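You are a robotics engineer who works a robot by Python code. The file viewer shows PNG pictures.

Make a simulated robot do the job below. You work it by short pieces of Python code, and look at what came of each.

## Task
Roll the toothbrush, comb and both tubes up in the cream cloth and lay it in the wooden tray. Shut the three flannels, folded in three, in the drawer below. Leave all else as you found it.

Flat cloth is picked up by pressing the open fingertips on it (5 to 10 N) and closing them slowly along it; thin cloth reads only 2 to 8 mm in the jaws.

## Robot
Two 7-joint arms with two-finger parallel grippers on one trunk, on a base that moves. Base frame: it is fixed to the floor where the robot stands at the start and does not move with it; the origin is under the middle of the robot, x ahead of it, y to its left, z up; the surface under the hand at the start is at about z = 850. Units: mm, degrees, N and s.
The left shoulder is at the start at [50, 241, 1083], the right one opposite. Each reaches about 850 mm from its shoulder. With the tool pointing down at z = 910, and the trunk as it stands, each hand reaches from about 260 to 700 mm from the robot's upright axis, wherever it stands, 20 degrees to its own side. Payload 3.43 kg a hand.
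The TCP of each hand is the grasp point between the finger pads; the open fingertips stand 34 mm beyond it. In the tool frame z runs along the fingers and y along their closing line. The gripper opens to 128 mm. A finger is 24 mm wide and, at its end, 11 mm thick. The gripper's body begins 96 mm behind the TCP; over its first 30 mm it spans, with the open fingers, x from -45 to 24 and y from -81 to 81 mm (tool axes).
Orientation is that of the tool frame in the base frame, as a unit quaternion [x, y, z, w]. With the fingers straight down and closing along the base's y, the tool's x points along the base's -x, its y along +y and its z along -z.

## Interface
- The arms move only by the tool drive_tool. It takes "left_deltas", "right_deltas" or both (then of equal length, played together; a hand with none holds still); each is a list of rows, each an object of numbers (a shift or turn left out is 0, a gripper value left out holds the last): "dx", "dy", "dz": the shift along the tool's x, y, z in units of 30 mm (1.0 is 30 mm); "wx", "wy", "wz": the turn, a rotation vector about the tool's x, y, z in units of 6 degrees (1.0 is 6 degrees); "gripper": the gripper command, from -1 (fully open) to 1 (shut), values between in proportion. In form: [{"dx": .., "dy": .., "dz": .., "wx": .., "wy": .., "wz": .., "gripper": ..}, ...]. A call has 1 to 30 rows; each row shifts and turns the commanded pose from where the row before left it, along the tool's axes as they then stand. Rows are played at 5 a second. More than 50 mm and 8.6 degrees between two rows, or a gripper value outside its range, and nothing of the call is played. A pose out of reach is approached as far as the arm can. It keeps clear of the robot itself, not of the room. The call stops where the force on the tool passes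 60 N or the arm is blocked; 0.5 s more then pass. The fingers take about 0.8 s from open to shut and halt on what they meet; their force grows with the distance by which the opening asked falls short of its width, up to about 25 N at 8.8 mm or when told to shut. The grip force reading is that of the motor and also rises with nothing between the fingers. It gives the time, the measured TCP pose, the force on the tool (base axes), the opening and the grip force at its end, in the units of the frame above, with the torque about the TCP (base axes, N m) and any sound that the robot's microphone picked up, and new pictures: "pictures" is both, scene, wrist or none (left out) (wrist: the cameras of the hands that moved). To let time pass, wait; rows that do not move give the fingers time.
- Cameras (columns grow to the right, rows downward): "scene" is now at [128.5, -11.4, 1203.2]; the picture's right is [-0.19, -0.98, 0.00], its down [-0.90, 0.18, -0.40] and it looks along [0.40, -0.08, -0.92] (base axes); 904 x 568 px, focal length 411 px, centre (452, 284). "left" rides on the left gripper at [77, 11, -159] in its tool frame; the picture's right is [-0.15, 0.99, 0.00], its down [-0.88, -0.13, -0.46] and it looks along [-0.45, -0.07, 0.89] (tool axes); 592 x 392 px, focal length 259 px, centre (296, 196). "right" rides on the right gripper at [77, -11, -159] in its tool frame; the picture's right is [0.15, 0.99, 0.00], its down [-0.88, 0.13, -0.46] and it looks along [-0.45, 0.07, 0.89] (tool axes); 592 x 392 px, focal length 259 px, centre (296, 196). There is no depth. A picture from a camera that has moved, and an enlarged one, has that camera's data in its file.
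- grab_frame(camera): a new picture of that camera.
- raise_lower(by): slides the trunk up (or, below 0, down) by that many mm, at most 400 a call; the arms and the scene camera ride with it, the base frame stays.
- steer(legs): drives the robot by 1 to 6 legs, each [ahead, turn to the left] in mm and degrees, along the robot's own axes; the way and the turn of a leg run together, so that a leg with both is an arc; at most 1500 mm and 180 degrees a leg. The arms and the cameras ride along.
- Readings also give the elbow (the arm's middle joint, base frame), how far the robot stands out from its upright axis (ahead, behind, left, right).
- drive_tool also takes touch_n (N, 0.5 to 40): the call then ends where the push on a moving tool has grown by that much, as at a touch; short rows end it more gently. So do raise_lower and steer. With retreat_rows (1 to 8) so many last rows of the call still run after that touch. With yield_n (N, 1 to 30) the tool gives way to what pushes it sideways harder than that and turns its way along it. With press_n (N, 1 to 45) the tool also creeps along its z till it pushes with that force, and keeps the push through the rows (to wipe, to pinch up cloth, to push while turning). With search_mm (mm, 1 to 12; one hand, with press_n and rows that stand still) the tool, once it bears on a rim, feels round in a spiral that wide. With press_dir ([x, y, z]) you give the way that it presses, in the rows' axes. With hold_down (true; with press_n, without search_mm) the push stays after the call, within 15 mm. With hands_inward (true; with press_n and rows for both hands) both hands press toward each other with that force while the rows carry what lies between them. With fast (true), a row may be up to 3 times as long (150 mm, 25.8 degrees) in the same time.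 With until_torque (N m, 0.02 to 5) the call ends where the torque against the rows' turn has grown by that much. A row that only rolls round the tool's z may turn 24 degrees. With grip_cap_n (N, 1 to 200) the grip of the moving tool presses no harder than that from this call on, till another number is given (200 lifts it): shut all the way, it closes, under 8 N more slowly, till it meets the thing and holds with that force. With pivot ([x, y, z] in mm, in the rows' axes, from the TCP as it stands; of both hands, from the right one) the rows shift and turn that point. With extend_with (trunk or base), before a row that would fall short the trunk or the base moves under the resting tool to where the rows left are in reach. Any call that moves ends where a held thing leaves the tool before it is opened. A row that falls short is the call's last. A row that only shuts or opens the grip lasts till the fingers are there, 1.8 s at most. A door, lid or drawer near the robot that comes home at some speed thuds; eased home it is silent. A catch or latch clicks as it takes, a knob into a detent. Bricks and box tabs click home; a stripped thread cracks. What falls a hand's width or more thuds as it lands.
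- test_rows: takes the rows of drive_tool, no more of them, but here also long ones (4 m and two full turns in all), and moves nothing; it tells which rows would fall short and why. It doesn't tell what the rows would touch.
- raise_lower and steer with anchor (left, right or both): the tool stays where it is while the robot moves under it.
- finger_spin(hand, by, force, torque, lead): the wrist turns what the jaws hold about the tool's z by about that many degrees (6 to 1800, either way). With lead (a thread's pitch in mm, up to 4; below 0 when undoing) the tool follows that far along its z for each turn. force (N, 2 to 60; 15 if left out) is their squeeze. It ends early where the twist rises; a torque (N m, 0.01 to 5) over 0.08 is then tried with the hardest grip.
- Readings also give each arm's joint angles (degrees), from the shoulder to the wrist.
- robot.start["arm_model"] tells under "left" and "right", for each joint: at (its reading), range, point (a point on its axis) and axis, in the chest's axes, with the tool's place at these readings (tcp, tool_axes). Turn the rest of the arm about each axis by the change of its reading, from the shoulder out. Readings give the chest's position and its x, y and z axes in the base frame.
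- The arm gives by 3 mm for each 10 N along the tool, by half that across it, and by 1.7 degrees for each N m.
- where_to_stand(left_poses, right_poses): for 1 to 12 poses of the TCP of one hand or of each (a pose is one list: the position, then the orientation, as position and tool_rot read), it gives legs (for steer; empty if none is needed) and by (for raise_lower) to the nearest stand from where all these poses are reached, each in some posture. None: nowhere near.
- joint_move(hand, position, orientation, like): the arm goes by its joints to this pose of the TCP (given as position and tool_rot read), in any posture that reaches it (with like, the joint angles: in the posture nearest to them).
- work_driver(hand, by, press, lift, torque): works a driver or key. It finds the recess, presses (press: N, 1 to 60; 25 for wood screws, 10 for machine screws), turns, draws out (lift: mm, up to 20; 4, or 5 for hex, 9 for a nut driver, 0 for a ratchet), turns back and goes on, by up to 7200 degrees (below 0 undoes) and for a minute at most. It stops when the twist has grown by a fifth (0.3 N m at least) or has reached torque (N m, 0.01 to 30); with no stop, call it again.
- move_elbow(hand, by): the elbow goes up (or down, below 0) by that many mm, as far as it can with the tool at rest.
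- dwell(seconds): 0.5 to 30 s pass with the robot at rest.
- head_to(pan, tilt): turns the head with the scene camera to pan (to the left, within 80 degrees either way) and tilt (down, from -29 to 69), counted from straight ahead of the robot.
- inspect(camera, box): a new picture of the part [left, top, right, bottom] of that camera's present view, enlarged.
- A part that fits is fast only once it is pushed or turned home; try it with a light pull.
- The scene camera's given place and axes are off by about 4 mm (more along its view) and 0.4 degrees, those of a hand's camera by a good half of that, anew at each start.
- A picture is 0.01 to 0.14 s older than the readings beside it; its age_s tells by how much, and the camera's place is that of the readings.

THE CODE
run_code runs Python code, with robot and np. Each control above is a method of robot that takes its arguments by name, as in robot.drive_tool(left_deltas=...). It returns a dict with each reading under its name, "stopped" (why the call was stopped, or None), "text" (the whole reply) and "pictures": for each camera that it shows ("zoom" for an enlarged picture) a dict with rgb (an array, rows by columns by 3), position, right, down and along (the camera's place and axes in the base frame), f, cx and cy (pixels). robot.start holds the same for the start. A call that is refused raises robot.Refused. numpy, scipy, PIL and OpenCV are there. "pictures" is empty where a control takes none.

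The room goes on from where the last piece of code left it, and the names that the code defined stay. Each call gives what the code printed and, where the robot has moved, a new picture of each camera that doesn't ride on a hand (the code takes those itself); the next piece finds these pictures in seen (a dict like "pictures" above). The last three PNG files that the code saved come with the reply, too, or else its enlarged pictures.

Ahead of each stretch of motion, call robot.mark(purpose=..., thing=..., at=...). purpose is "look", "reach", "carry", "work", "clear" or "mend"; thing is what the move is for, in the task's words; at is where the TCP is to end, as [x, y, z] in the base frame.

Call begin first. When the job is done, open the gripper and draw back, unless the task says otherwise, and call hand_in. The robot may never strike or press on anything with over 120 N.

Request:
begin()

```text
The code runs in /workdir/runs/start0.
time_s: 0.0
left_position: [353.8, 119.4, 966.3]
left_tool_rot: [-0.001, 1.0, -0.001, 0.002]
left_ft_force: [0.0, 0.0, 0.0]
left_moment: [0.0, 0.0, 0.0]
left_finger_gap: 128.0
left_gripper_force: 0.1
left_joint angles: [105.5, 37.0, -83.3, 118.3, 108.4, -97.8, 83.4]
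left_elbow: [299.0, 412.0, 1155.0]
right_position: [504.0, -285.6, 972.3]
right_tool_rot: [0.0, 1.0, 0.0, 0.0]
right_ft_force: [0.0, 0.0, 0.0]
right_moment: [0.0, 0.0, 0.0]
right_finger_gap: 128.0
right_gripper_force: 0.1
right_joint angles: [112.2, 47.2, -100.1, 86.2, -75.5, 97.4, -141.5]
right_elbow: [260.0, -455.0, 1165.0]
trunk travel left (down, up): [-254.0, 147.0]
robot x, y, heading: [-0.6, 1.2, 0.1]
stands out: [550.0, 280.0, 470.0, 520.0]
chest position: [-0.0, -0.0, 1083.0]
chest axes: [[1.0, 0.0, 0.0], [0.0, 1.0, 0.0], [0.0, 0.0, 1.0]]
head pan, tilt: [-11.0, 66.2]
at 0 s; pictures: scene
```

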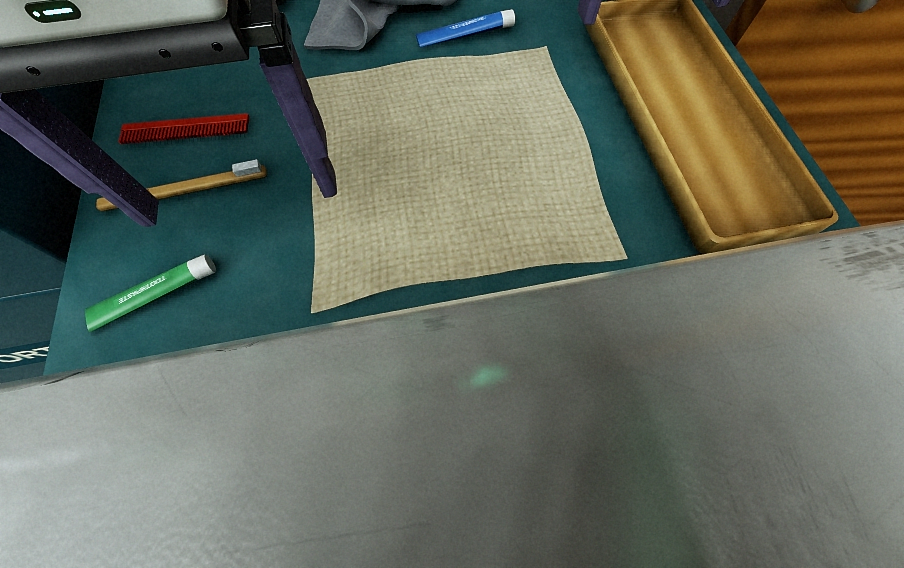

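```python
import numpy as np
from PIL import Image
print(robot.start.keys())
print({k:v for k,v in robot.start.items() if k not in('pictures','text')})
def save(p,name):
    Image.fromarray(p['rgb']).save(name)
for c in ['left','right']:
    r=robot.grab_frame(camera=c)
    print(r.keys(), r['text'])
    p=r['pictures'][c]
    print({k:v for k,v in p.items() if k!='rgb'})
    save(p,c+'.png')
```

```text
dict_keys(['stopped', 'text', 'time_s', 'left_position', 'left_tool_rot', 'left_ft_force', 'left_moment', 'left_finger_gap', 'left_gripper_force', 'left_joint angles', 'left_elbow', 'right_position', 'right_tool_rot', 'right_ft_force', 'right_moment', 'right_finger_gap', 'right_gripper_force', 'right_joint angles', 'right_elbow', 'trunk travel left (down, up)', 'robot x, y, heading', 'stands out', 'chest position', 'chest axes', 'head pan, tilt', 'pictures', 'arm_model'])
{'stopped': None, 'time_s': 0.0, 'left_position': [353.8, 119.4, 966.3], 'left_tool_rot': [-0.001, 1.0, -0.001, 0.002], 'left_ft_force': [0.0, 0.0, 0.0], 'left_moment': [0.0, 0.0, 0.0], 'left_finger_gap': 128.0, 'left_gripper_force': 0.1, 'left_joint angles': [105.5, 37.0, -83.3, 118.3, 108.4, -97.8, 83.4], 'left_elbow': [299.0, 412.0, 1155.0], 'right_position': [504.0, -285.6, 972.3], 'right_tool_rot': [0.0, 1.0, 0.0, 0.0], 'right_ft_force': [0.0, 0.0, 0.0], 'right_moment': [0.0, 0.0, 0.0], 'right_finger_gap': 128.0, 'right_gripper_force': 0.1, 'right_joint angles': [112.2, 47.2, -100.1, 86.2, -75.5, 97.4, -141.5], 'right_elbow': [260.0, -455.0, 1165.0], 'trunk travel left (down, up)': [-254.0, 147.0], 'robot x, y, heading': [-0.6, 1.2, 0.1], 'stands out': [550.0, 280.0, 470.0, 520.0], 'chest position': [-0.0, -0.0, 1083.0], 'chest axes': [[1.0, 0.0, 0.0], [0.0, 1.0, 0.0], [0.0, 0.0, 1.0]], 'head pan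, tilt': [-11.0, 66.2], 'arm_model': {'left': {'at': [105.5, 37.0, -83.35, 118.27, 108.41, -97.8, 83.35], 'range': [[-66.0, 170.0], [-23.0, 147.0], [-147.0, 147.0], [2.0, 144.0], [-164.0, 164.0], [-115.0, 115.0], [-172.0, 172.0]], 'point': [[50.0, 176.8, 0.0], [50.0, 241.2, 0.0], [121.6, 297.1, 19.8], [299.5, 411.8, 71.6], [329.3, 320.5, 91.1], [352.9, 119.8, 119.3], [353.1, 119.7, 64.3]], 'axis': [[0.0, -1.0, 0.0], [-0.2672, 0.0, 0.9636], [-0.7696, -0.6018, -0.2134], [0.3326, -0.0925, -0.9385], [-0.1155, 0.9837, -0.1379], [-0.9931, -0.1172, -0.0039], [-0.0041, 0.0018, 1.0]], 'slides': [False, False, False, False, False, False, False], 'tcp': [353.8, 119.4, -116.7], 'tool_axes': [[-1.0, -0.0014, -0.0041], [-0.0014, 1.0, -0.0018], [0.0041, -0.0018, -1.0]]}, 'right': {'at': [112.21, 47.22, -100.06, 86.15, -75.52, 97.39, -141.46], 'range': [[-66.0, 170.0], [-23.0, 147.0], [-147.0, 147.0], [2.0, 144.0], [-164.0, 164.0], [-115.0, 115.0], [-172.0, 172.0]], 'point': [[50.0, -176.7, 0.0], [50.0, -241.1, 0.0], [108.5, -309.4, 23.9], [259.6, -455.3, 81.8], [345.7, -411.5, 99.1], [503.9, -285.4, 125.3], [503.9, -285.5, 70.3]], 'axis': [[0.0, -1.0, 0.0], [0.378, 0.0, -0.9258], [0.6288, -0.7339, 0.2567], [-0.2534, 0.1187, 0.96], [0.7756, 0.618, 0.1283], [-0.6231, 0.7821, -0.0008], [0.0003, -0.0007, -1.0]], 'slides': [False, False, False, False, False, False, False], 'tcp': [504.0, -285.6, -110.7], 'tool_axes': [[-1.0, 0.0, -0.0003], [0.0, 1.0, -0.0007], [0.0003, -0.0007, -1.0]]}}}
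dict_keys(['stopped', 'text', 'taken', 'pictures']) taken
{'position': array([ 276.1,  129.8, 1125.1]), 'right': array([ 0.1447,  0.9894, -0.0012]), 'down': array([ 0.8791, -0.1279,  0.4592]), 'along': array([ 0.4542, -0.0675, -0.8883]), 'f': 259.2, 'cx': 296.0, 'cy': 196.0, 'age_s': 0.035}
dict_keys(['stopped', 'text', 'taken', 'pictures']) taken
{'position': array([ 426.9, -296.9, 1131.2]), 'right': array([-1.468e-01,  9.891e-01, -6.000e-04]), 'down': array([0.8807, 0.131 , 0.4553]), 'along': array([ 0.4505,  0.0664, -0.8903]), 'f': 259.2, 'cx': 296.0, 'cy': 196.0, 'age_s': 0.042}
at 0 s; pictures: left.png, right.png
```

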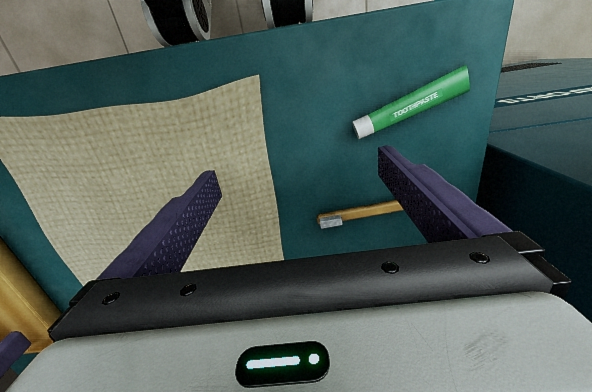

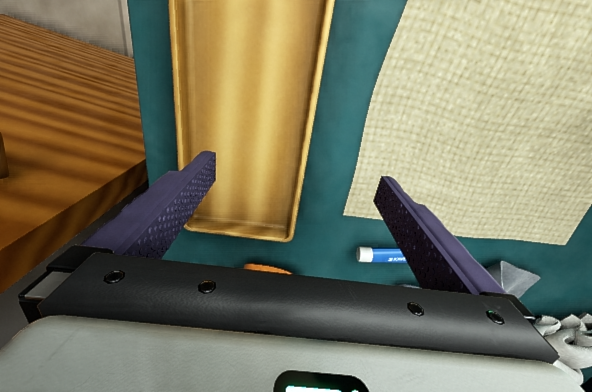

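```python
import pickle
P={}
P['s0']=robot.start['pictures']['scene']
robot.mark(purpose='look',thing='table with flannels and drawer',at=[353.8,119.4,966.3])
r=robot.head_to(pan=0,tilt=40)
print(r['text'])
P['s1']=r['pictures']['scene']
print({k:v for k,v in P['s1'].items() if k!='rgb'})
```

```text
time_s: 1.3
left_position: [353.8, 119.4, 966.3]
left_tool_rot: [-0.001, 1.0, -0.001, 0.002]
left_ft_force: [-0.1, -0.2, -0.1]
left_moment: [0.04, -0.03, -0.01]
left_finger_gap: 128.0
left_gripper_force: 0.0
left_joint angles: [105.5, 37.0, -83.3, 118.3, 108.4, -97.8, 83.4]
left_elbow: [300.0, 412.0, 1155.0]
right_position: [504.0, -285.6, 972.3]
right_tool_rot: [0.0, 1.0, 0.0, 0.0]
right_ft_force: [0.0, -0.1, 0.0]
right_moment: [0.01, 0.01, 0.0]
right_finger_gap: 128.0
right_gripper_force: 0.0
right_joint angles: [112.2, 47.2, -100.1, 86.2, -75.5, 97.4, -141.5]
right_elbow: [260.0, -455.0, 1165.0]
trunk travel left (down, up): [-254.0, 147.0]
robot x, y, heading: [-0.6, 1.2, 0.1]
stands out: [550.0, 280.0, 470.0, 520.0]
chest position: [-0.0, -0.0, 1083.0]
chest axes: [[1.0, 0.0, 0.0], [0.0, 1.0, 0.0], [0.0, 0.0, 1.0]]
head pan, tilt: [0.0, 40.0]
{'position': array([ 156. ,   -0. , 1237.2]), 'right': array([-6.e-04, -1.e+00,  0.e+00]), 'down': array([-6.422e-01,  4.000e-04, -7.665e-01]), 'along': array([ 7.665e-01, -5.000e-04, -6.422e-01]), 'f': 410.8, 'cx': 452.0, 'cy': 284.0, 'age_s': 0.039}
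at 1 s; pictures: scene
```

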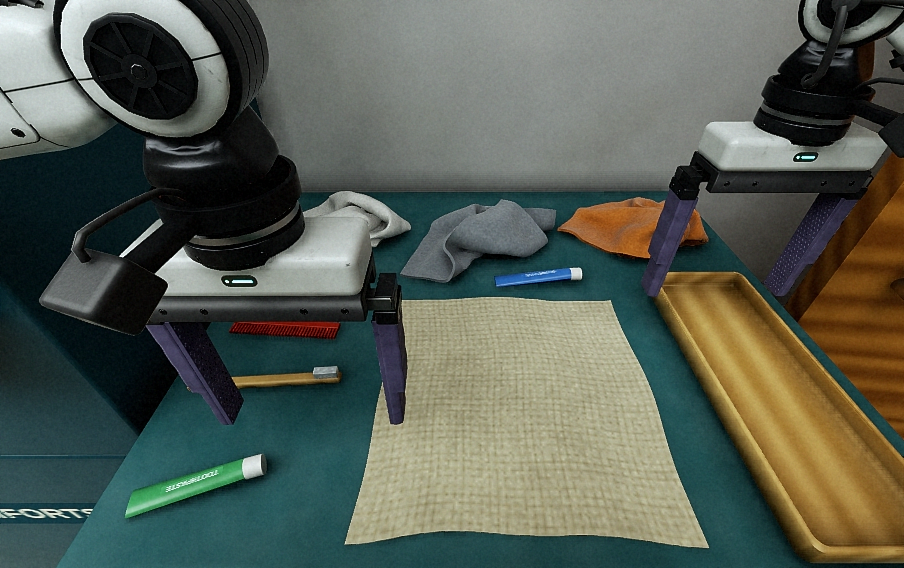

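```python
def ray(p,u,v):
    d=np.array(p['along'])+np.array(p['right'])*(u-p['cx'])/p['f']+np.array(p['down'])*(v-p['cy'])/p['f']
    return d
def px2z(p,u,v,z=850.):
    d=ray(p,u,v); o=np.array(p['position'])
    return o+d*(z-o[2])/d[2]
def proj(p,X):
    d=np.array(X,float)-np.array(p['position'])
    z=d@p['along']
    return np.array([p['cx']+p['f']*(d@p['right'])/z, p['cy']+p['f']*(d@p['down'])/z])
def tri(obs):
    A=np.zeros((3,3));b=np.zeros(3)
    for p,u,v in obs:
        d=ray(p,u,v);d/=np.linalg.norm(d);M=np.eye(3)-np.outer(d,d);A+=M;b+=M@np.array(p['position'])
    X=np.linalg.solve(A,b)
    return X,[np.round(proj(p,X)-[u,v],1) for p,u,v in obs]
np.set_printoptions(precision=1,suppress=True)
P['l0']=robot.grab_frame(camera='left')['pictures']['left']
P['r0']=robot.grab_frame(camera='right')['pictures']['right']
print(tri([(P['s0'],311,313),(P['s1'],345,544),(P['l0'],259,75)]))
print(tri([(P['s0'],627,259),(P['s1'],709,547)]))
print(tri([(P['s0'],547,46),(P['s1'],611,300),(P['r0'],343,214)]))
for n,(u,v) in dict(backL=(303,193),backR=(668,192),left1=(60,567),left2=(175,385),right=(903,438)).items(): print(n,px2z(P['s1'],u,v))
r=robot.inspect(camera='scene',box=[280,160,500,300]);save(r['pictures']['zoom'],'z1.png')
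r=robot.inspect(camera='scene',box=[380,170,600,310]);save(r['pictures']['zoom'],'z2.png')
r=robot.inspect(camera='scene',box=[540,170,760,310]);save(r['pictures']['zoom'],'z3.png')
```

```text
(array([281.7,  91.9, 841.8]), [array([ 1. , -1.1]), array([-0.9,  0.8]), array([ 0.3, -0.4])])
(array([ 285.4, -227.4,  824.3]), [array([ 0.7, -0.1]), array([-0.8, -0. ])])
(array([ 577.7, -218.4,  856. ]), [array([-0.8, -2.9]), array([-1.2, -0.6]), array([-1.7, -3.5])])
backL [901.  296.8 850. ]
backR [ 904.8 -433.2  850. ]
left1 [263.4 315.7 850. ]
left2 [439.9 314.1 850. ]
right [ 374.7 -457.5  850. ]
at 1 s; pictures: z1.png, z2.png, z3.png
```

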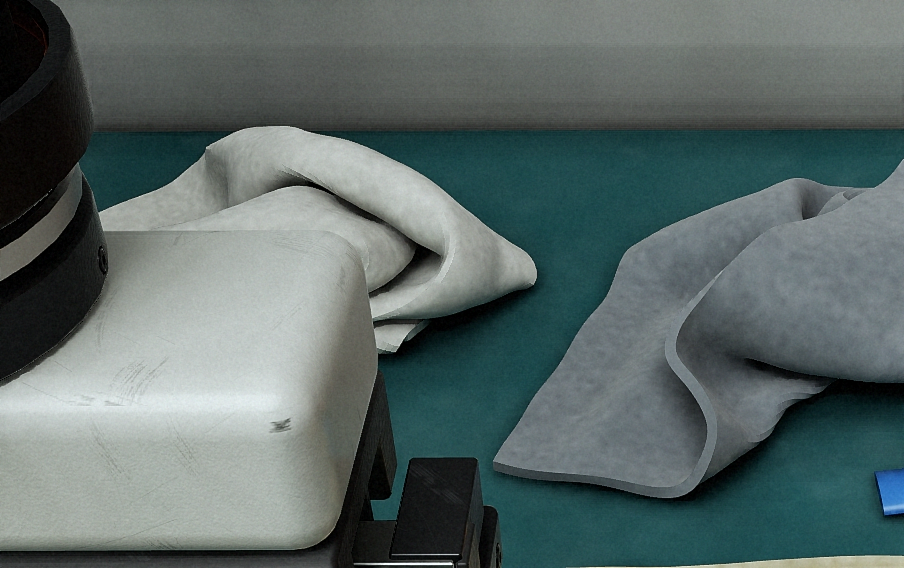

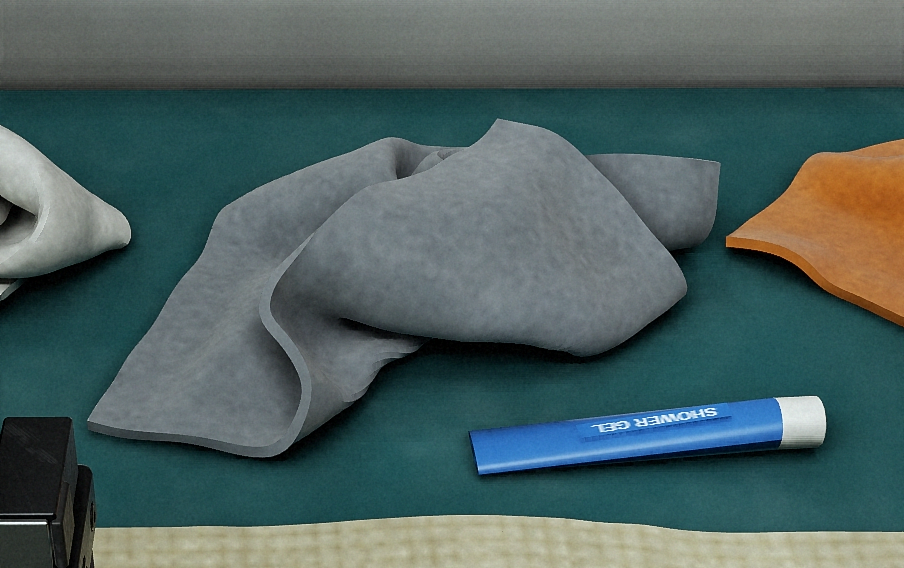

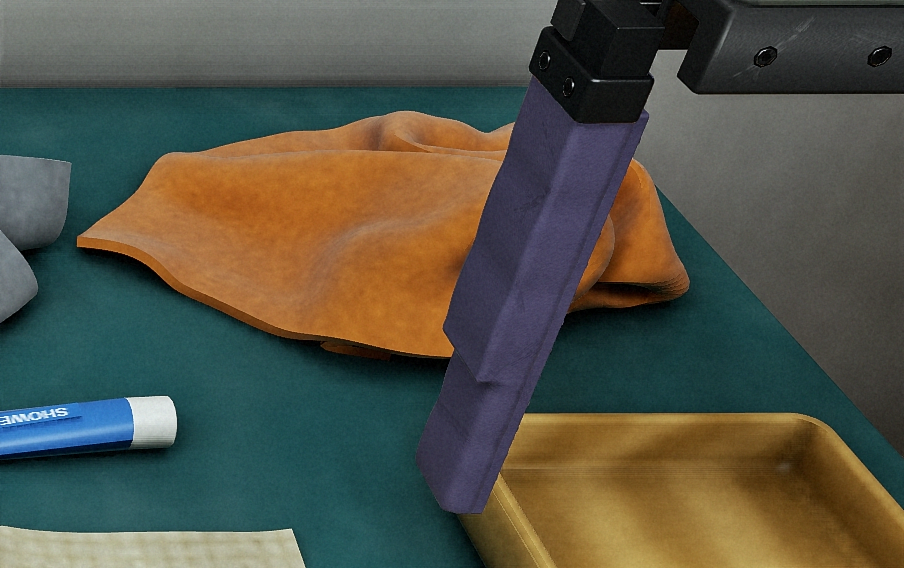

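```python
import cv2
def ortho(p,x0=200,x1=950,y0=-500,y1=400,z=850.,s=1.2,grid=50,name=None):
    # picture: up = +x, left = +y
    H=int((x1-x0)*s);W=int((y1-y0)*s)
    xs=x1-(np.arange(H)+.5)/s; ys=y1-(np.arange(W)+.5)/s
    X,Y=np.meshgrid(xs,ys,indexing='ij')
    D=np.stack([X,Y,np.full_like(X,z)],-1)-np.array(p['position'])
    zz=D@np.array(p['along']); zz=np.where(zz>1,zz,1e-3)
    U=p['cx']+p['f']*(D@np.array(p['right']))/zz; V=p['cy']+p['f']*(D@np.array(p['down']))/zz
    im=cv2.remap(np.ascontiguousarray(p['rgb']),(U-.5).astype(np.float32),(V-.5).astype(np.float32),cv2.INTER_CUBIC)
    if grid:
        ov=im.copy()
        for x in range(int(np.ceil(x0/grid)*grid),int(x1),grid):
            r=int((x1-x)*s); cv2.line(ov,(0,r),(W,r),(255,255,0),1)
        for y in range(int(np.ceil(y0/grid)*grid),int(y1),grid):
            c=int((y1-y)*s); cv2.line(ov,(c,0),(c,H),(255,255,0),1)
        im=cv2.addWeighted(im,.75,ov,.25,0)
        for x in range(int(np.ceil(x0/grid)*grid),int(x1),grid):
            r=int((x1-x)*s); cv2.putText(im,str(x),(2,r-2),0,.4,(255,255,255),1)
        for y in range(int(np.ceil(y0/grid)*grid),int(y1),grid):
            c=int((y1-y)*s); cv2.putText(im,str(y),(c+2,12),0,.4,(255,255,255),1)
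    if name: Image.fromarray(im).save(name)
    return im
ortho(P['s0'],name='o0.png');ortho(P['s1'],name='o1.png');ortho(P['l0'],name='o2.png',x0=150,x1=700);
```

```text
at 1 s; pictures: o0.png, o1.png, o2.png
```

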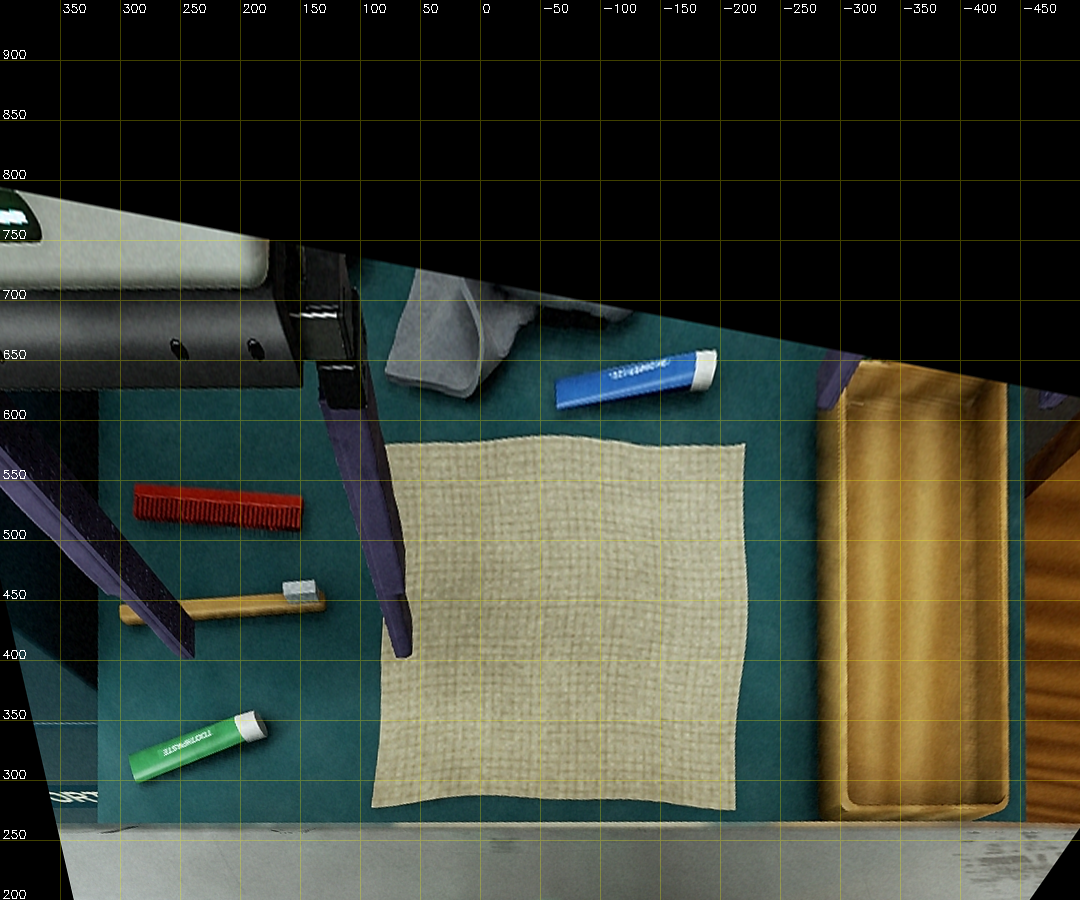

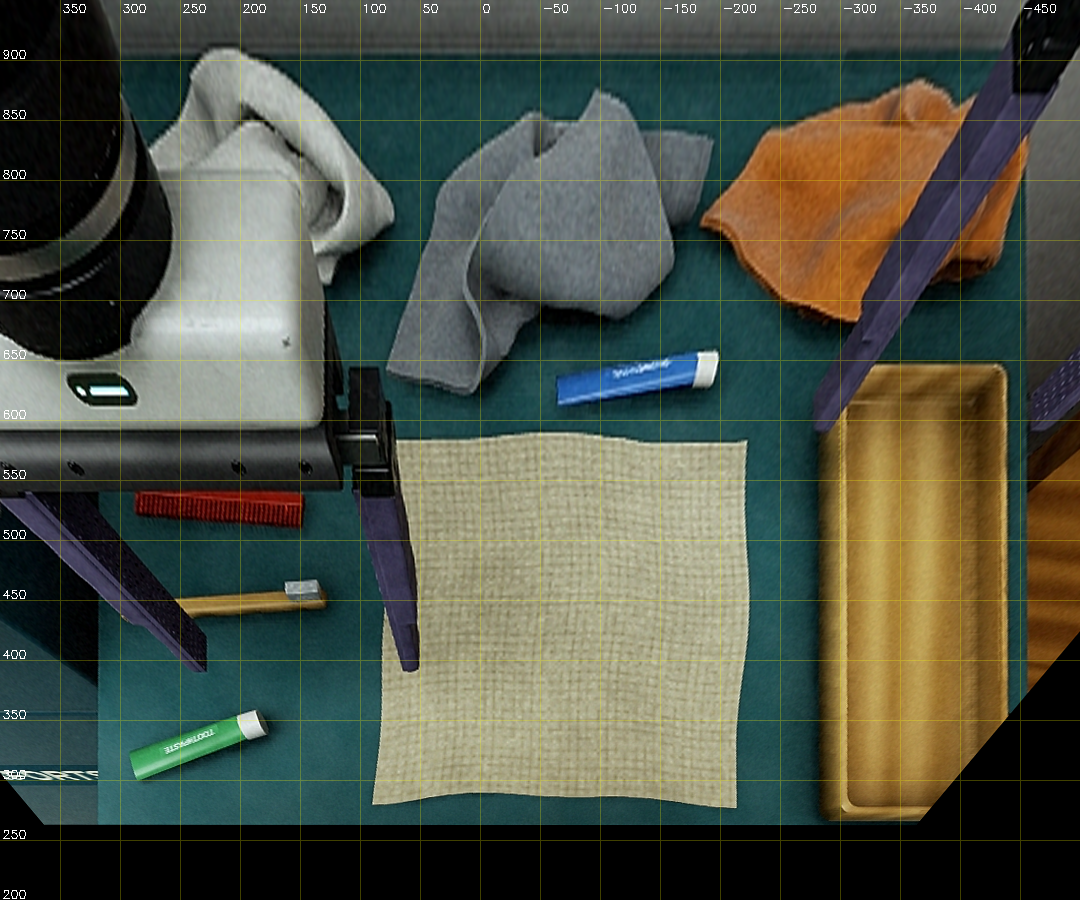

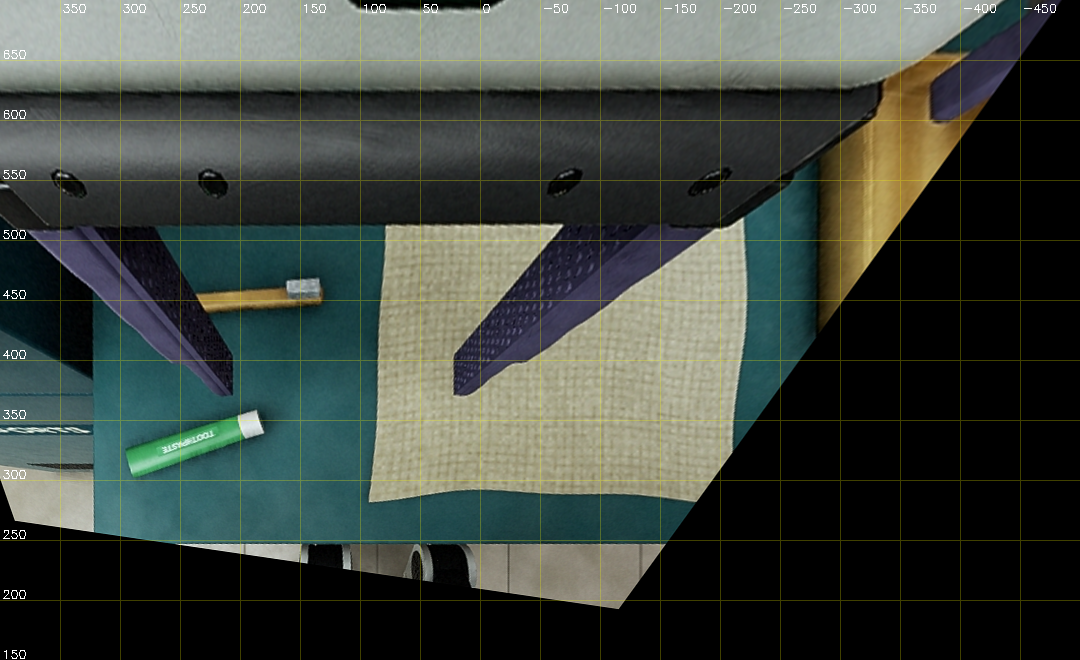

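```python
r=robot.inspect(camera='scene',box=[110,430,290,540]);P['zg']=r['pictures']['zoom'];save(P['zg'],'z1.png')
r=robot.inspect(camera='scene',box=[180,300,360,410]);P['zb']=r['pictures']['zoom'];save(P['zb'],'z2.png')
r=robot.inspect(camera='left',box=[300,50,500,240]);P['zl']=r['pictures']['zoom'];save(P['zl'],'z3.png')
for k in ['zg','zb','zl']: print({kk:v for kk,v in P[k].items() if kk!='rgb'},P[k]['rgb'].shape)
```

```text
{'position': array([ 156. ,   -0. , 1237.2]), 'right': array([-0., -1.,  0.]), 'down': array([-0.6,  0. , -0.8]), 'along': array([ 0.8, -0. , -0.6]), 'f': 2063.3, 'cx': 1717.6, 'cy': -725.5, 'age_s': 0.039} (568, 904, 3)
{'position': array([ 156. ,   -0. , 1237.2]), 'right': array([-0., -1.,  0.]), 'down': array([-0.6,  0. , -0.8]), 'along': array([ 0.8, -0. , -0.6]), 'f': 2063.3, 'cx': 1366.0, 'cy': -72.6, 'age_s': 0.039} (568, 904, 3)
{'position': array([ 276.1,  129.8, 1125.1]), 'right': array([ 0.1,  1. , -0. ]), 'down': array([ 0.9, -0.1,  0.5]), 'along': array([ 0.5, -0.1, -0.9]), 'f': 534.8, 'cx': 81.4, 'cy': 301.2, 'age_s': 0.049} (392, 592, 3)
at 1 s; pictures: z1.png, z2.png, z3.png
```

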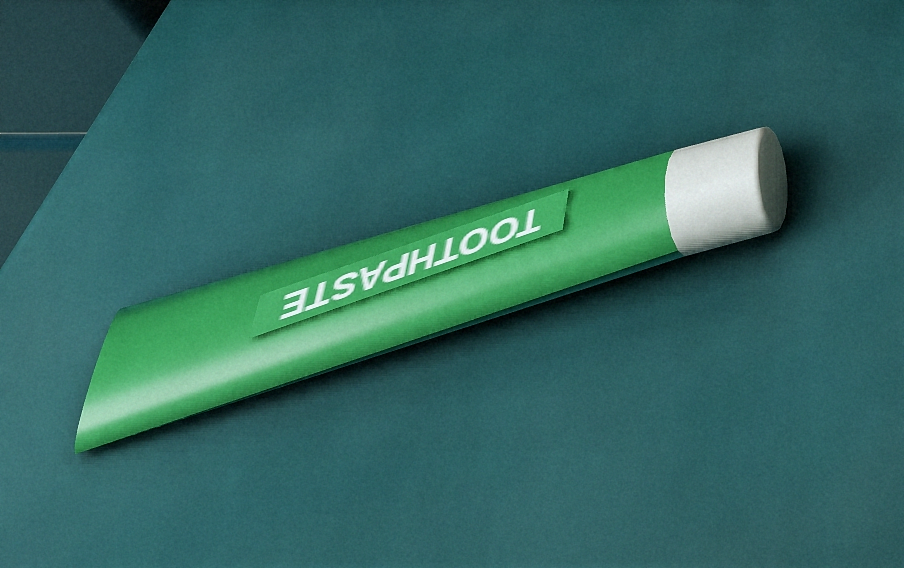

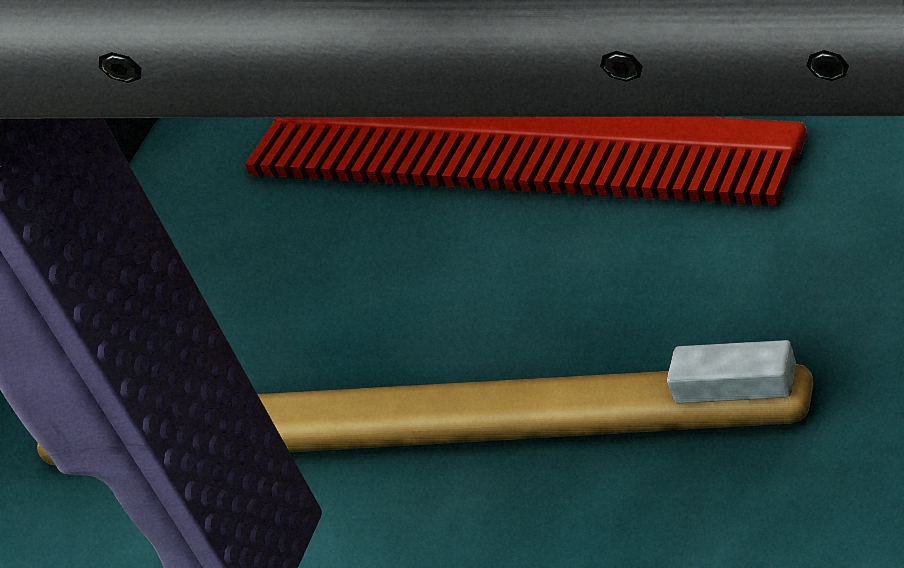

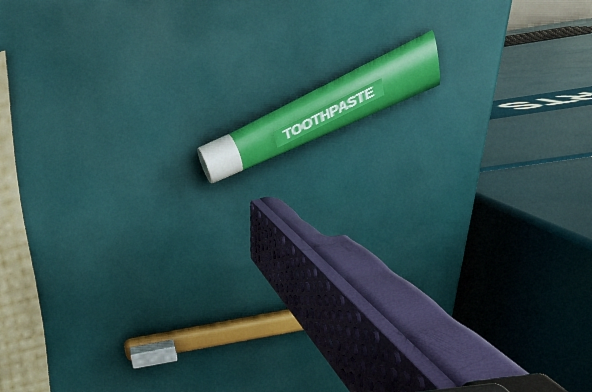

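```python
np.set_printoptions(precision=2,suppress=True)
print(tri([(P['zg'],75,453),(P['zl'],433,30)]),tri([(P['zg'],121,308),(P['zl'],440,84)]))
print('cap end',tri([(P['zg'],773,180),(P['zl'],204,165)]))
print('bristle corner',tri([(P['zb'],790,341),(P['zl'],133,368)]),tri([(P['zb'],675,347),(P['zl'],177,361)]))
print('S',tri([(P['s1'],82,515),(P['zl'],512,107)]))
robot.mark(purpose='look',thing='room beside the table',at=[353.8,119.4,966.3])
r=robot.head_to(pan=38,tilt=35)
P['s2']=r['pictures']['scene']
```

```text
(array([302.72, 293.24, 840.54]), [array([-6.3,  1.6]), array([-2.1,  1.1])]) (array([327.94, 300.32, 840.27]), [array([-7. ,  1.8]), array([-2.4,  1.2])])
cap end (array([349.29, 182.76, 846.66]), [array([-1.4,  1.2]), array([-0.4,  0.5])])
bristle corner (array([463.23, 133.85, 854.93]), [array([ 0.9, -2.7]), array([ 0.1, -1.1])]) (array([462.92, 160.83, 853.35]), [array([ 1.3, -3.3]), array([ 0.2, -1.3])])
S (array([392.91, 509.72, 619.25]), [array([ 7.7, -2.4]), array([10.7, -5.7])])
at 3 s; pictures: scene
```

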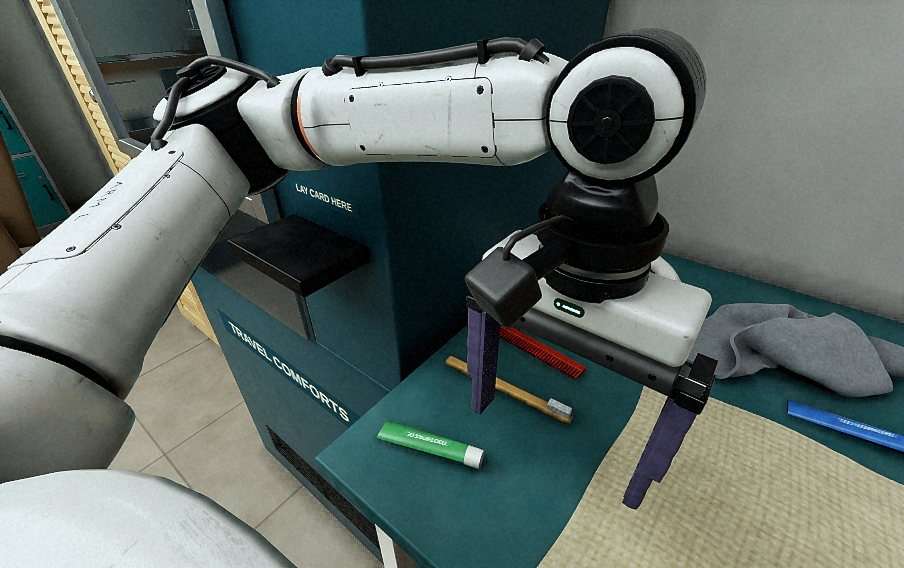

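```python
p=P['s2']
print('floor pts',px2z(p,267,452,0),px2z(p,376,566,0))
def px2x(p,u,v,x):
    d=ray(p,u,v); o=np.array(p['position']); return o+d*(x-o[0])/d[0]
print('back edge on wall',px2x(p,610,2,905),px2x(p,606,35,905), px2x(P['s1'],258,100,905))
for x in (380,400,420,440,460): print(x,px2x(p,363,2,x),px2x(p,402,376,x),'shelf',px2x(p,370,250,x), px2x(p,293,214,x))
print('table corner',px2z(p,316,458))
print(p['position'])
ortho(p,name='o1.png',x0=150,x1=950,y0=-300,y1=600);
```

```text
floor pts [ 392.98 1034.07    0.  ] [383.59 501.46   0.  ]
back edge on wall [ 905.    338.22 1237.76] [ 905.    334.93 1193.77] [ 905.    334.97 1024.89]
380 [ 380.    321.56 1241.6 ] [380.   320.29 858.86] shelf [ 380.    349.75 1028.75] [ 380.    483.96 1030.56]
400 [ 400.    343.82 1241.34] [400.   342.44 826.66] shelf [ 400.    374.36 1010.72] [ 400.    519.76 1012.69]
420 [ 420.    366.07 1241.07] [420.   364.59 794.46] shelf [420.   398.97 992.7 ] [420.   555.57 994.81]
440 [ 440.    388.33 1240.8 ] [440.   386.74 762.26] shelf [440.   423.58 974.67] [440.   591.38 976.94]
460 [ 460.    410.59 1240.54] [460.   408.9  730.05] shelf [460.   448.19 956.64] [460.   627.19 959.06]
table corner [248.01 318.78 850.  ]
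[ 140.3   54.8 1244.8]
at 3 s; pictures: o1.png
```

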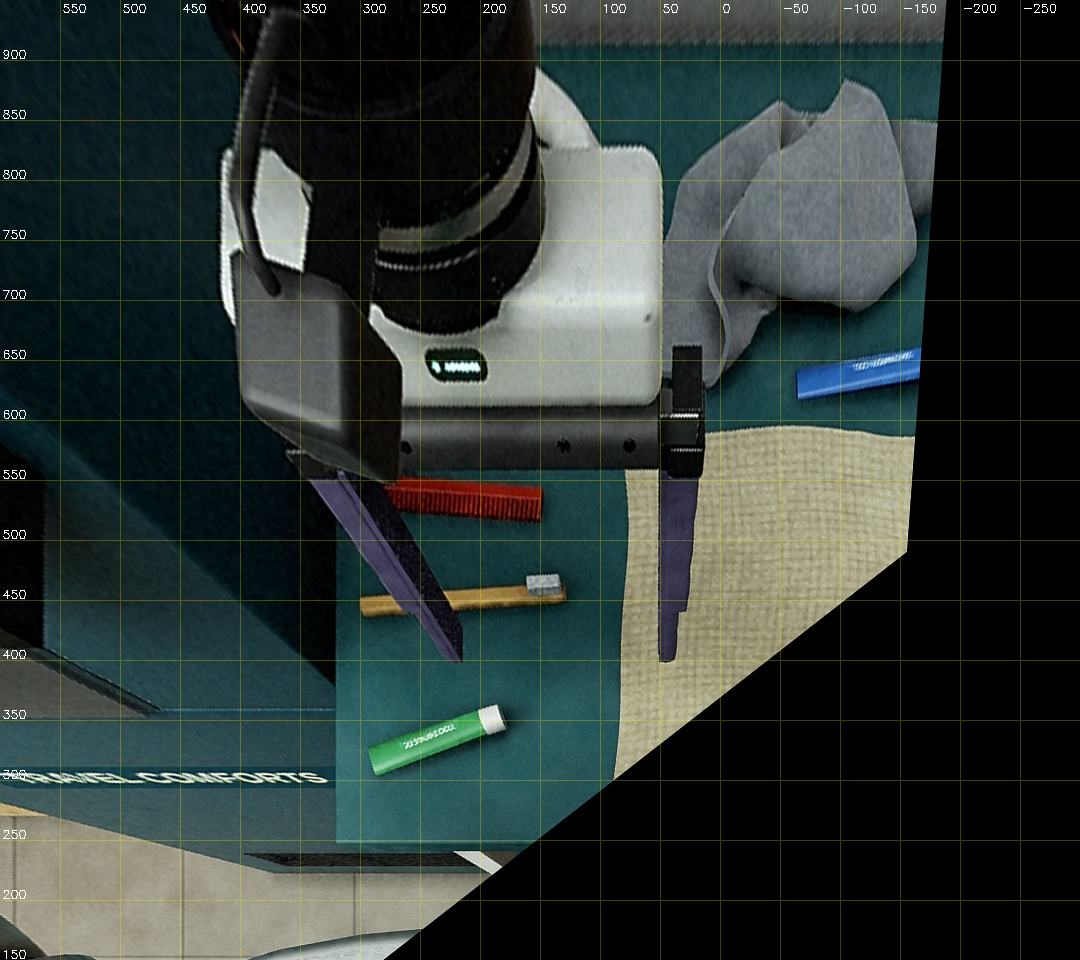

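```python
from scipy.spatial.transform import Rotation as Ro, Slerp
ST=dict(r)
def upd(r):
    for k,v in r.items():
        if k not in('pictures',): ST[k]=v
    return r
def pose(h):
    return np.array(ST[h+'_position'],float),Ro.from_quat(ST[h+'_tool_rot'])
RD=Ro.from_quat([0,1,0,0])
def ori(yaw=0,tilt=0,toward=0):
    # fingers down, turned by yaw; then fingers tipped by 'tilt' so that they point toward azimuth 'toward'
    a=np.radians(toward); ax=np.array([np.sin(a),-np.cos(a),0])
    return Ro.from_rotvec(ax*np.radians(tilt))*Ro.from_euler('z',yaw,degrees=True)*RD
def gcmd(gap): return float(np.clip(1-gap/64.,-1,1))
AM=robot.start['arm_model']
def fk(h,q,chest=None):
    m=AM[h]; T=np.eye(4); pts=[];axs=[]
    for i in range(7):
        p=np.array(m['point'][i]);a=np.array(m['axis'][i]);a=a/np.linalg.norm(a)
        pts.append(T[:3,:3]@p+T[:3,3]);axs.append(T[:3,:3]@a)
        R=Ro.from_rotvec(a*np.radians(q[i]-m['at'][i])).as_matrix()
        Ti=np.eye(4);Ti[:3,:3]=R;Ti[:3,3]=p-R@p;T=T@Ti
    tcp=T[:3,:3]@np.array(m['tcp'])+T[:3,3]; Rt=T[:3,:3]@np.array(m['tool_axes']).T
    c,A=chest if chest is not None else (np.array(ST['chest position']),np.array(ST['chest axes']).T)
    return c+A@tcp,A@Rt,np.array([c+A@x for x in pts]),np.array([A@x for x in axs])
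def ik(h,pos,R,q0,chest=None,it=60):
    q=np.array(q0,float);Rm=R.as_matrix();rg=np.array(AM[h]['range'])
    for _ in range(it):
        t,Rt,pts,axs=fk(h,q,chest)
        e=np.r_[pos-t,200*Ro.from_matrix(Rm@Rt.T).as_rotvec()]
        if np.linalg.norm(e)<.3:break
        J=np.array([np.r_[np.cross(a,t-p),200*a] for p,a in zip(pts,axs)]).T
        dq=J.T@np.linalg.solve(J@J.T+100*np.eye(6),e)
        dq=np.degrees(dq);dq*=min(1,10/np.abs(dq).max());q=np.clip(q+dq,rg[:,0],rg[:,1])
    return q,np.linalg.norm(e)
def mclear(pts):
    # distance of the left arm's centre line from the vending machine (x>390,y>333)
    best=1e9
    for a,b in((pts[1],pts[3]),(pts[3],pts[5])):
        for t in np.linspace(0,1,21):
            x=a+(b-a)*t; best=min(best,np.hypot(max(390-x[0],0),max(333-x[1],0)))
    return best
t,Rt,pts,axs=fk('left',ST['left_joint angles']);print(t,pts,mclear(pts))
print(ori(0,30,0).apply([0,0,1]),ori(-90).apply([1,0,0]))
p0,R0=pose('left');p1=np.array([528,200,900.]);R1=ori(-90)
d=R0.inv().apply(p1-p0)/30;w=np.degrees((R0.inv()*R1).as_rotvec())/6
rr=robot.test_rows(left_deltas=[dict(dx=d[0],dy=d[1],dz=d[2],wx=w[0],wy=w[1],wz=w[2])]);print(rr)
```

```text
[353.74 119.28 966.49] [[  50.    176.8  1083.  ]
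 [  50.    241.2  1083.  ]
 [ 121.6   297.1  1102.8 ]
 [ 299.49  411.8  1154.62]
 [ 329.22  320.49 1174.18]
 [ 352.67  119.79 1202.49]
 [ 352.91  119.66 1147.49]] 75.0712351045419
[ 0.5   0.   -0.87] [-0.  1.  0.]
{'stopped': None, 'text': 'every row is in reach', 'every row is in reach': '', 'pictures': {}}
at 3 s; pictures: scene
```

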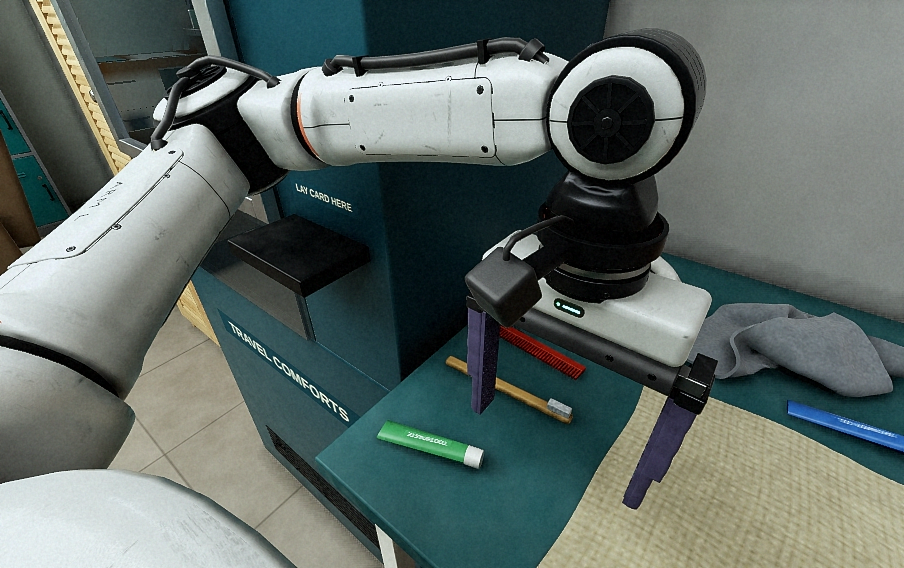

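```python
def dense(start,wps,blend=35):
    # start,(pos,R); wps: list of (pos,R,gap or None); corner-rounded dense path
    Ps=[np.array(start[0],float)]+[np.array(w[0],float) for w in wps]
    Rs=[start[1]]+[w[1] for w in wps]
    n=len(wps);M=60
    u=np.linspace(0,n,n*M+1)
    pos=np.array([np.interp(u,np.arange(n+1),[p[k] for p in Ps]) for k in range(3)]).T
    for i in range(1,n):
        la=np.linalg.norm(Ps[i]-Ps[i-1]);lb=np.linalg.norm(Ps[i+1]-Ps[i])
        if la<1 or lb<1 or blend<=0: continue
        ka=int(M*min(.48,blend/la));kb=int(M*min(.48,blend/lb))
        if ka<1 or kb<1: continue
        a=pos[i*M-ka].copy();b=pos[i*M+kb].copy()
        for j in range(-ka,kb+1):
            t=.5+.5*j/(ka if j<0 else kb)
            pos[i*M+j]=(1-t)**2*a+2*t*(1-t)*Ps[i]+t*t*b
    rot=Slerp(np.arange(n+1),Ro.concatenate(Rs))(u)
    return u,pos,rot
GAP={'left':128.,'right':128.}
def plan(h,wps,v=40,w=8,blend=35,N=None,start=None):
    st=start or pose(h)
    u,pos,rot=dense(st,wps,blend)
    dp=np.linalg.norm(np.diff(pos,axis=0),axis=1);dr=np.degrees((rot[:-1].inv()*rot[1:]).magnitude())
    s=np.r_[0,np.cumsum(np.maximum(np.maximum(dp/v,dr/w),1e-5))]
    n=max(int(np.ceil(s[-1]+1)),2) if N is None else N
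    wt=np.ones(n)
    if n>=3: wt[0]=.6;wt[-1]=.45
    sk=np.cumsum(wt)/wt.sum()*s[-1]
    uk=np.interp(sk,s,u)
    gs=[GAP[h]]
    for x in wps: gs.append(gs[-1] if len(x)<3 or x[2] is None else x[2])
    anyg=any(len(x)>2 and x[2] is not None for x in wps)
    sl=Slerp(u,rot)
    return [(np.array([np.interp(t,u,pos[:,k]) for k in range(3)]),sl(min(t,u[-1])),np.interp(t,np.arange(len(gs)),gs) if anyg else None) for t in uk]
def torows(h,seq,start=None):
    p,R=start or pose(h);rows=[]
    for q,S,g in seq:
        d=R.inv().apply(np.array(q,float)-p)/30;wv=np.degrees((R.inv()*S).as_rotvec())/6
        row=dict(dx=float(d[0]),dy=float(d[1]),dz=float(d[2]),wx=float(wv[0]),wy=float(wv[1]),wz=float(wv[2]))
        if g is not None: row['gripper']=gcmd(g)
        rows.append(row);p,R=np.array(q,float),S
    return rows
def rep(r=None):
    r=r or ST
    print('t',r.get('time_s'),'stopped:',r.get('stopped'),'| base',ST['robot x, y, heading'],'chest z',ST['chest position'][2])
    for h in('left','right'):
        p,R=pose(h);z=R.apply([0,0,1]);y=R.apply([0,1,0])
        print(' ',h,p,'z',z,'yaw %.1f'%(np.degrees(np.arctan2(y[1],y[0]))-90),'F',ST[h+'_ft_force'],'gap',ST[h+'_finger_gap'],'gf',ST[h+'_gripper_force'],'elb',ST[h+'_elbow'],'q',ST[h+'_joint angles'])
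    print('  machine clearance %.0f'%mclear(fk('left',ST['left_joint angles'])[2]))
    known=('time_s','left_','right_','trunk travel','robot x','stands out','chest ','head pan')
    for l in r.get('text','').split('\n'):
        if l and not l.startswith(known): print('  >>',l)
def play(left=None,right=None,test=False,quiet=False,**kw):
    a={};S={'left':left,'right':right}
    for h,sq in S.items():
        if sq is not None: a[h+'_deltas']=torows(h,sq)
    n=len(next(iter(a.values())))
    if test:
        t=robot.test_rows(**{k:v[:30] for k,v in a.items()})['text'];print(n,'rows:',t);return t
    for i in range(0,n,30):
        r=upd(robot.drive_tool(**{k:v[i:i+30] for k,v in a.items()},**kw))
        if r['stopped']: break
    for h,sq in S.items():
        if sq is not None:
            gs=[x[2] for x in sq if x[2] is not None]
            if gs: GAP[h]=gs[-1]
    if not quiet: rep(r)
    return r
def go(left=None,right=None,v=40,w=8,blend=35,**kw):
    W={'left':left,'right':right};W={h:x for h,x in W.items() if x is not None}
    n=max(len(plan(h,x,v,w,blend)) for h,x in W.items())
    return play(**{h:plan(h,x,v,w,blend,N=n) for h,x in W.items()},**kw)
def snap(c,name=None):
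    p=robot.grab_frame(camera=c)['pictures'][c]
    if name: save(p,name)
    return p
def zoom(c,box,name=None):
    p=robot.inspect(camera=c,box=[int(b) for b in box])['pictures']['zoom']
    if name: save(p,name)
    return p
upd(robot.head_to(pan=0,tilt=50))
L=[([326,225,935],ori(-73),56)];Rr=[([622,-135,935],ori(-85.5),52)]
q,e=ik('left',np.array(L[0][0]),L[0][1],ST['left_joint angles']);print(q,e,mclear(fk('left',q)[2]),fk('left',q)[2][3])
go(left=L,right=Rr,test=True)
```

```text
[  96.3    59.8   -77.29  130.89  104.49 -101.5    -0.08] 0.07379446579353459 98.48235322186008 [ 221.34  499.23 1106.34]
12 rows: every row is in reach
at 4 s; pictures: scene
```

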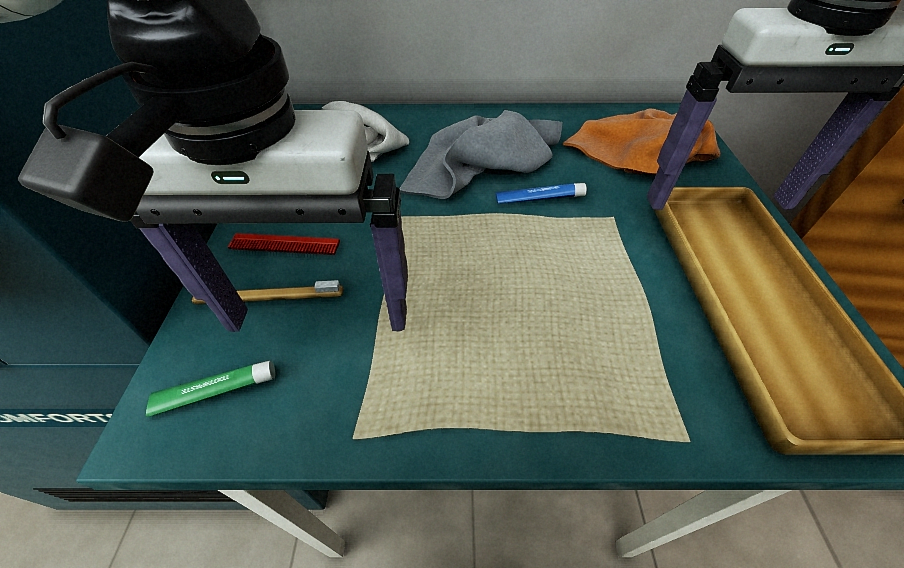

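```python
P['s3']=snap('scene')
robot.mark(purpose='reach',thing='both tubes',at=[622,-135,935])
r=go(left=L,right=Rr,pictures='wrist')
P['l1']=r['pictures']['left'];P['r1']=r['pictures']['right']
save(P['l1'],'a.png');save(P['r1'],'b.png')
```

```text
t 7.2 stopped: None | base [-0.6, 1.2, 0.1] chest z 1083.9
  left [326.2 224.7 934.7] z [ 0.  0. -1.] yaw -73.2 F [0.5, -0.3, -0.1] gap 56.2 gf 0.0 elb [222.0, 499.0, 1106.0] q [95.8, 59.7, -77.0, 131.0, 104.2, -101.5, -0.3]
  right [ 621.5 -135.3  934.5] z [ 0. -0. -1.] yaw -85.5 F [-2.3, -0.8, -0.6] gap 52.0 gf 0.0 elb [352.0, -268.0, 1152.0] q [103.8, 8.4, -105.2, 39.8, -71.6, 92.2, -64.5]
  machine clearance 99
  >> left joints allow a turn about the tool's z of: [170.0, -170.0]
  >> right joints allow a turn about the tool's z of: [240.0, -100.0]
at 7 s; pictures: scene, a.png, b.png
```

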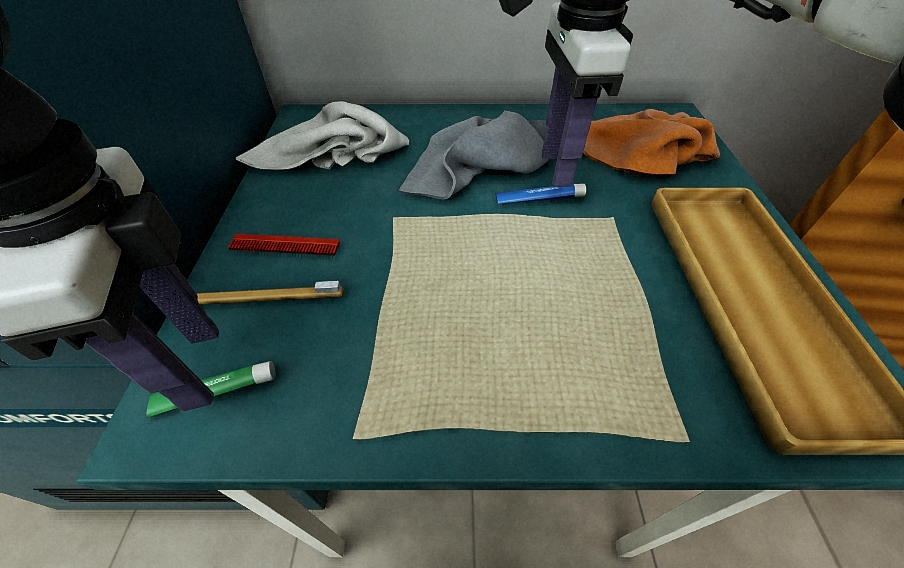

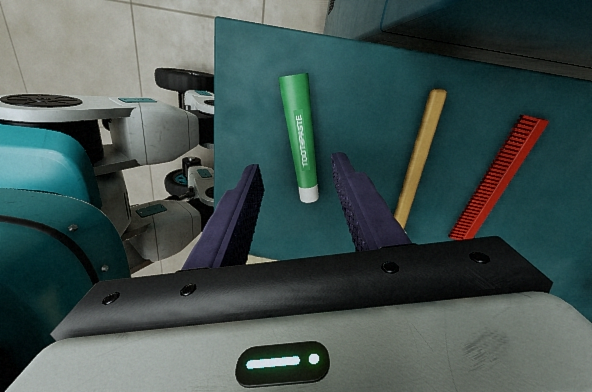

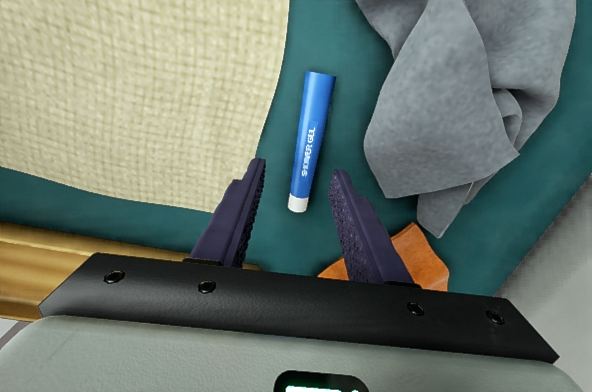

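```python
P['s4']=snap('scene')
print('table corner',tri([(P['l1'],215.5,16.5),(P['s3'],78,481)]))
print('cloth far right',tri([(P['r1'],213,213),(P['s3'],614,217)]))
print('blue crimp',tri([(P['r1'],305,71),(P['s3'],499,204)]),tri([(P['r1'],335,75),(P['s3'],497,193)]))
print('green crimp',tri([(P['l1'],279,77),(P['s3'],146,416)]),tri([(P['l1'],308,73),(P['s3'],150,396)]))
for z in (845,850):
  print(z,'green',px2z(P['l1'],293.5,75,z+3),px2z(P['l1'],309,200,z+11))
  print(z,'blue',px2z(P['r1'],320,73,z+3),px2z(P['r1'],297,209,z+11))
ortho(P['l1'],name='o1.png',x0=230,x1=600,y0=100,y1=360,z=855,s=2.5);ortho(P['r1'],name='o2.png',x0=450,x1=900,y0=-300,y1=100,z=855,s=2);
```

```text
table corner (array([245.43, 323.74, 841.53]), [array([0.4, 0.3]), array([-0.5,  0.3])])
cloth far right (array([ 553.23, -207.04,  874.  ]), [array([-0.1,  0.7]), array([-0.6,  0.2])])
blue crimp (array([612.5 , -65.36, 847.65]), [array([-0.5,  1.5]), array([-0.9, -0.1])]) (array([638.27, -63.48, 847.34]), [array([-1. ,  2.5]), array([-1.5, -0.1])])
green crimp (array([301.16, 287.64, 847.65]), [array([-0.2, -0.2]), array([ 0.2, -0.2])]) (array([324.07, 295.05, 844.58]), [array([-1.7, -1.4]), array([ 1.6, -1.6])])
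845 green [313.5  290.93 848.  ] [346.07 176.96 856.  ]
845 blue [625.52 -62.75 848.  ] [ 635.39 -193.59  856.  ]
850 green [313.51 291.12 853.  ] [345.4  179.55 861.  ]
850 blue [625.07 -62.68 853.  ] [ 634.71 -190.76  861.  ]
at 7 s; pictures: o1.png, o2.png
```

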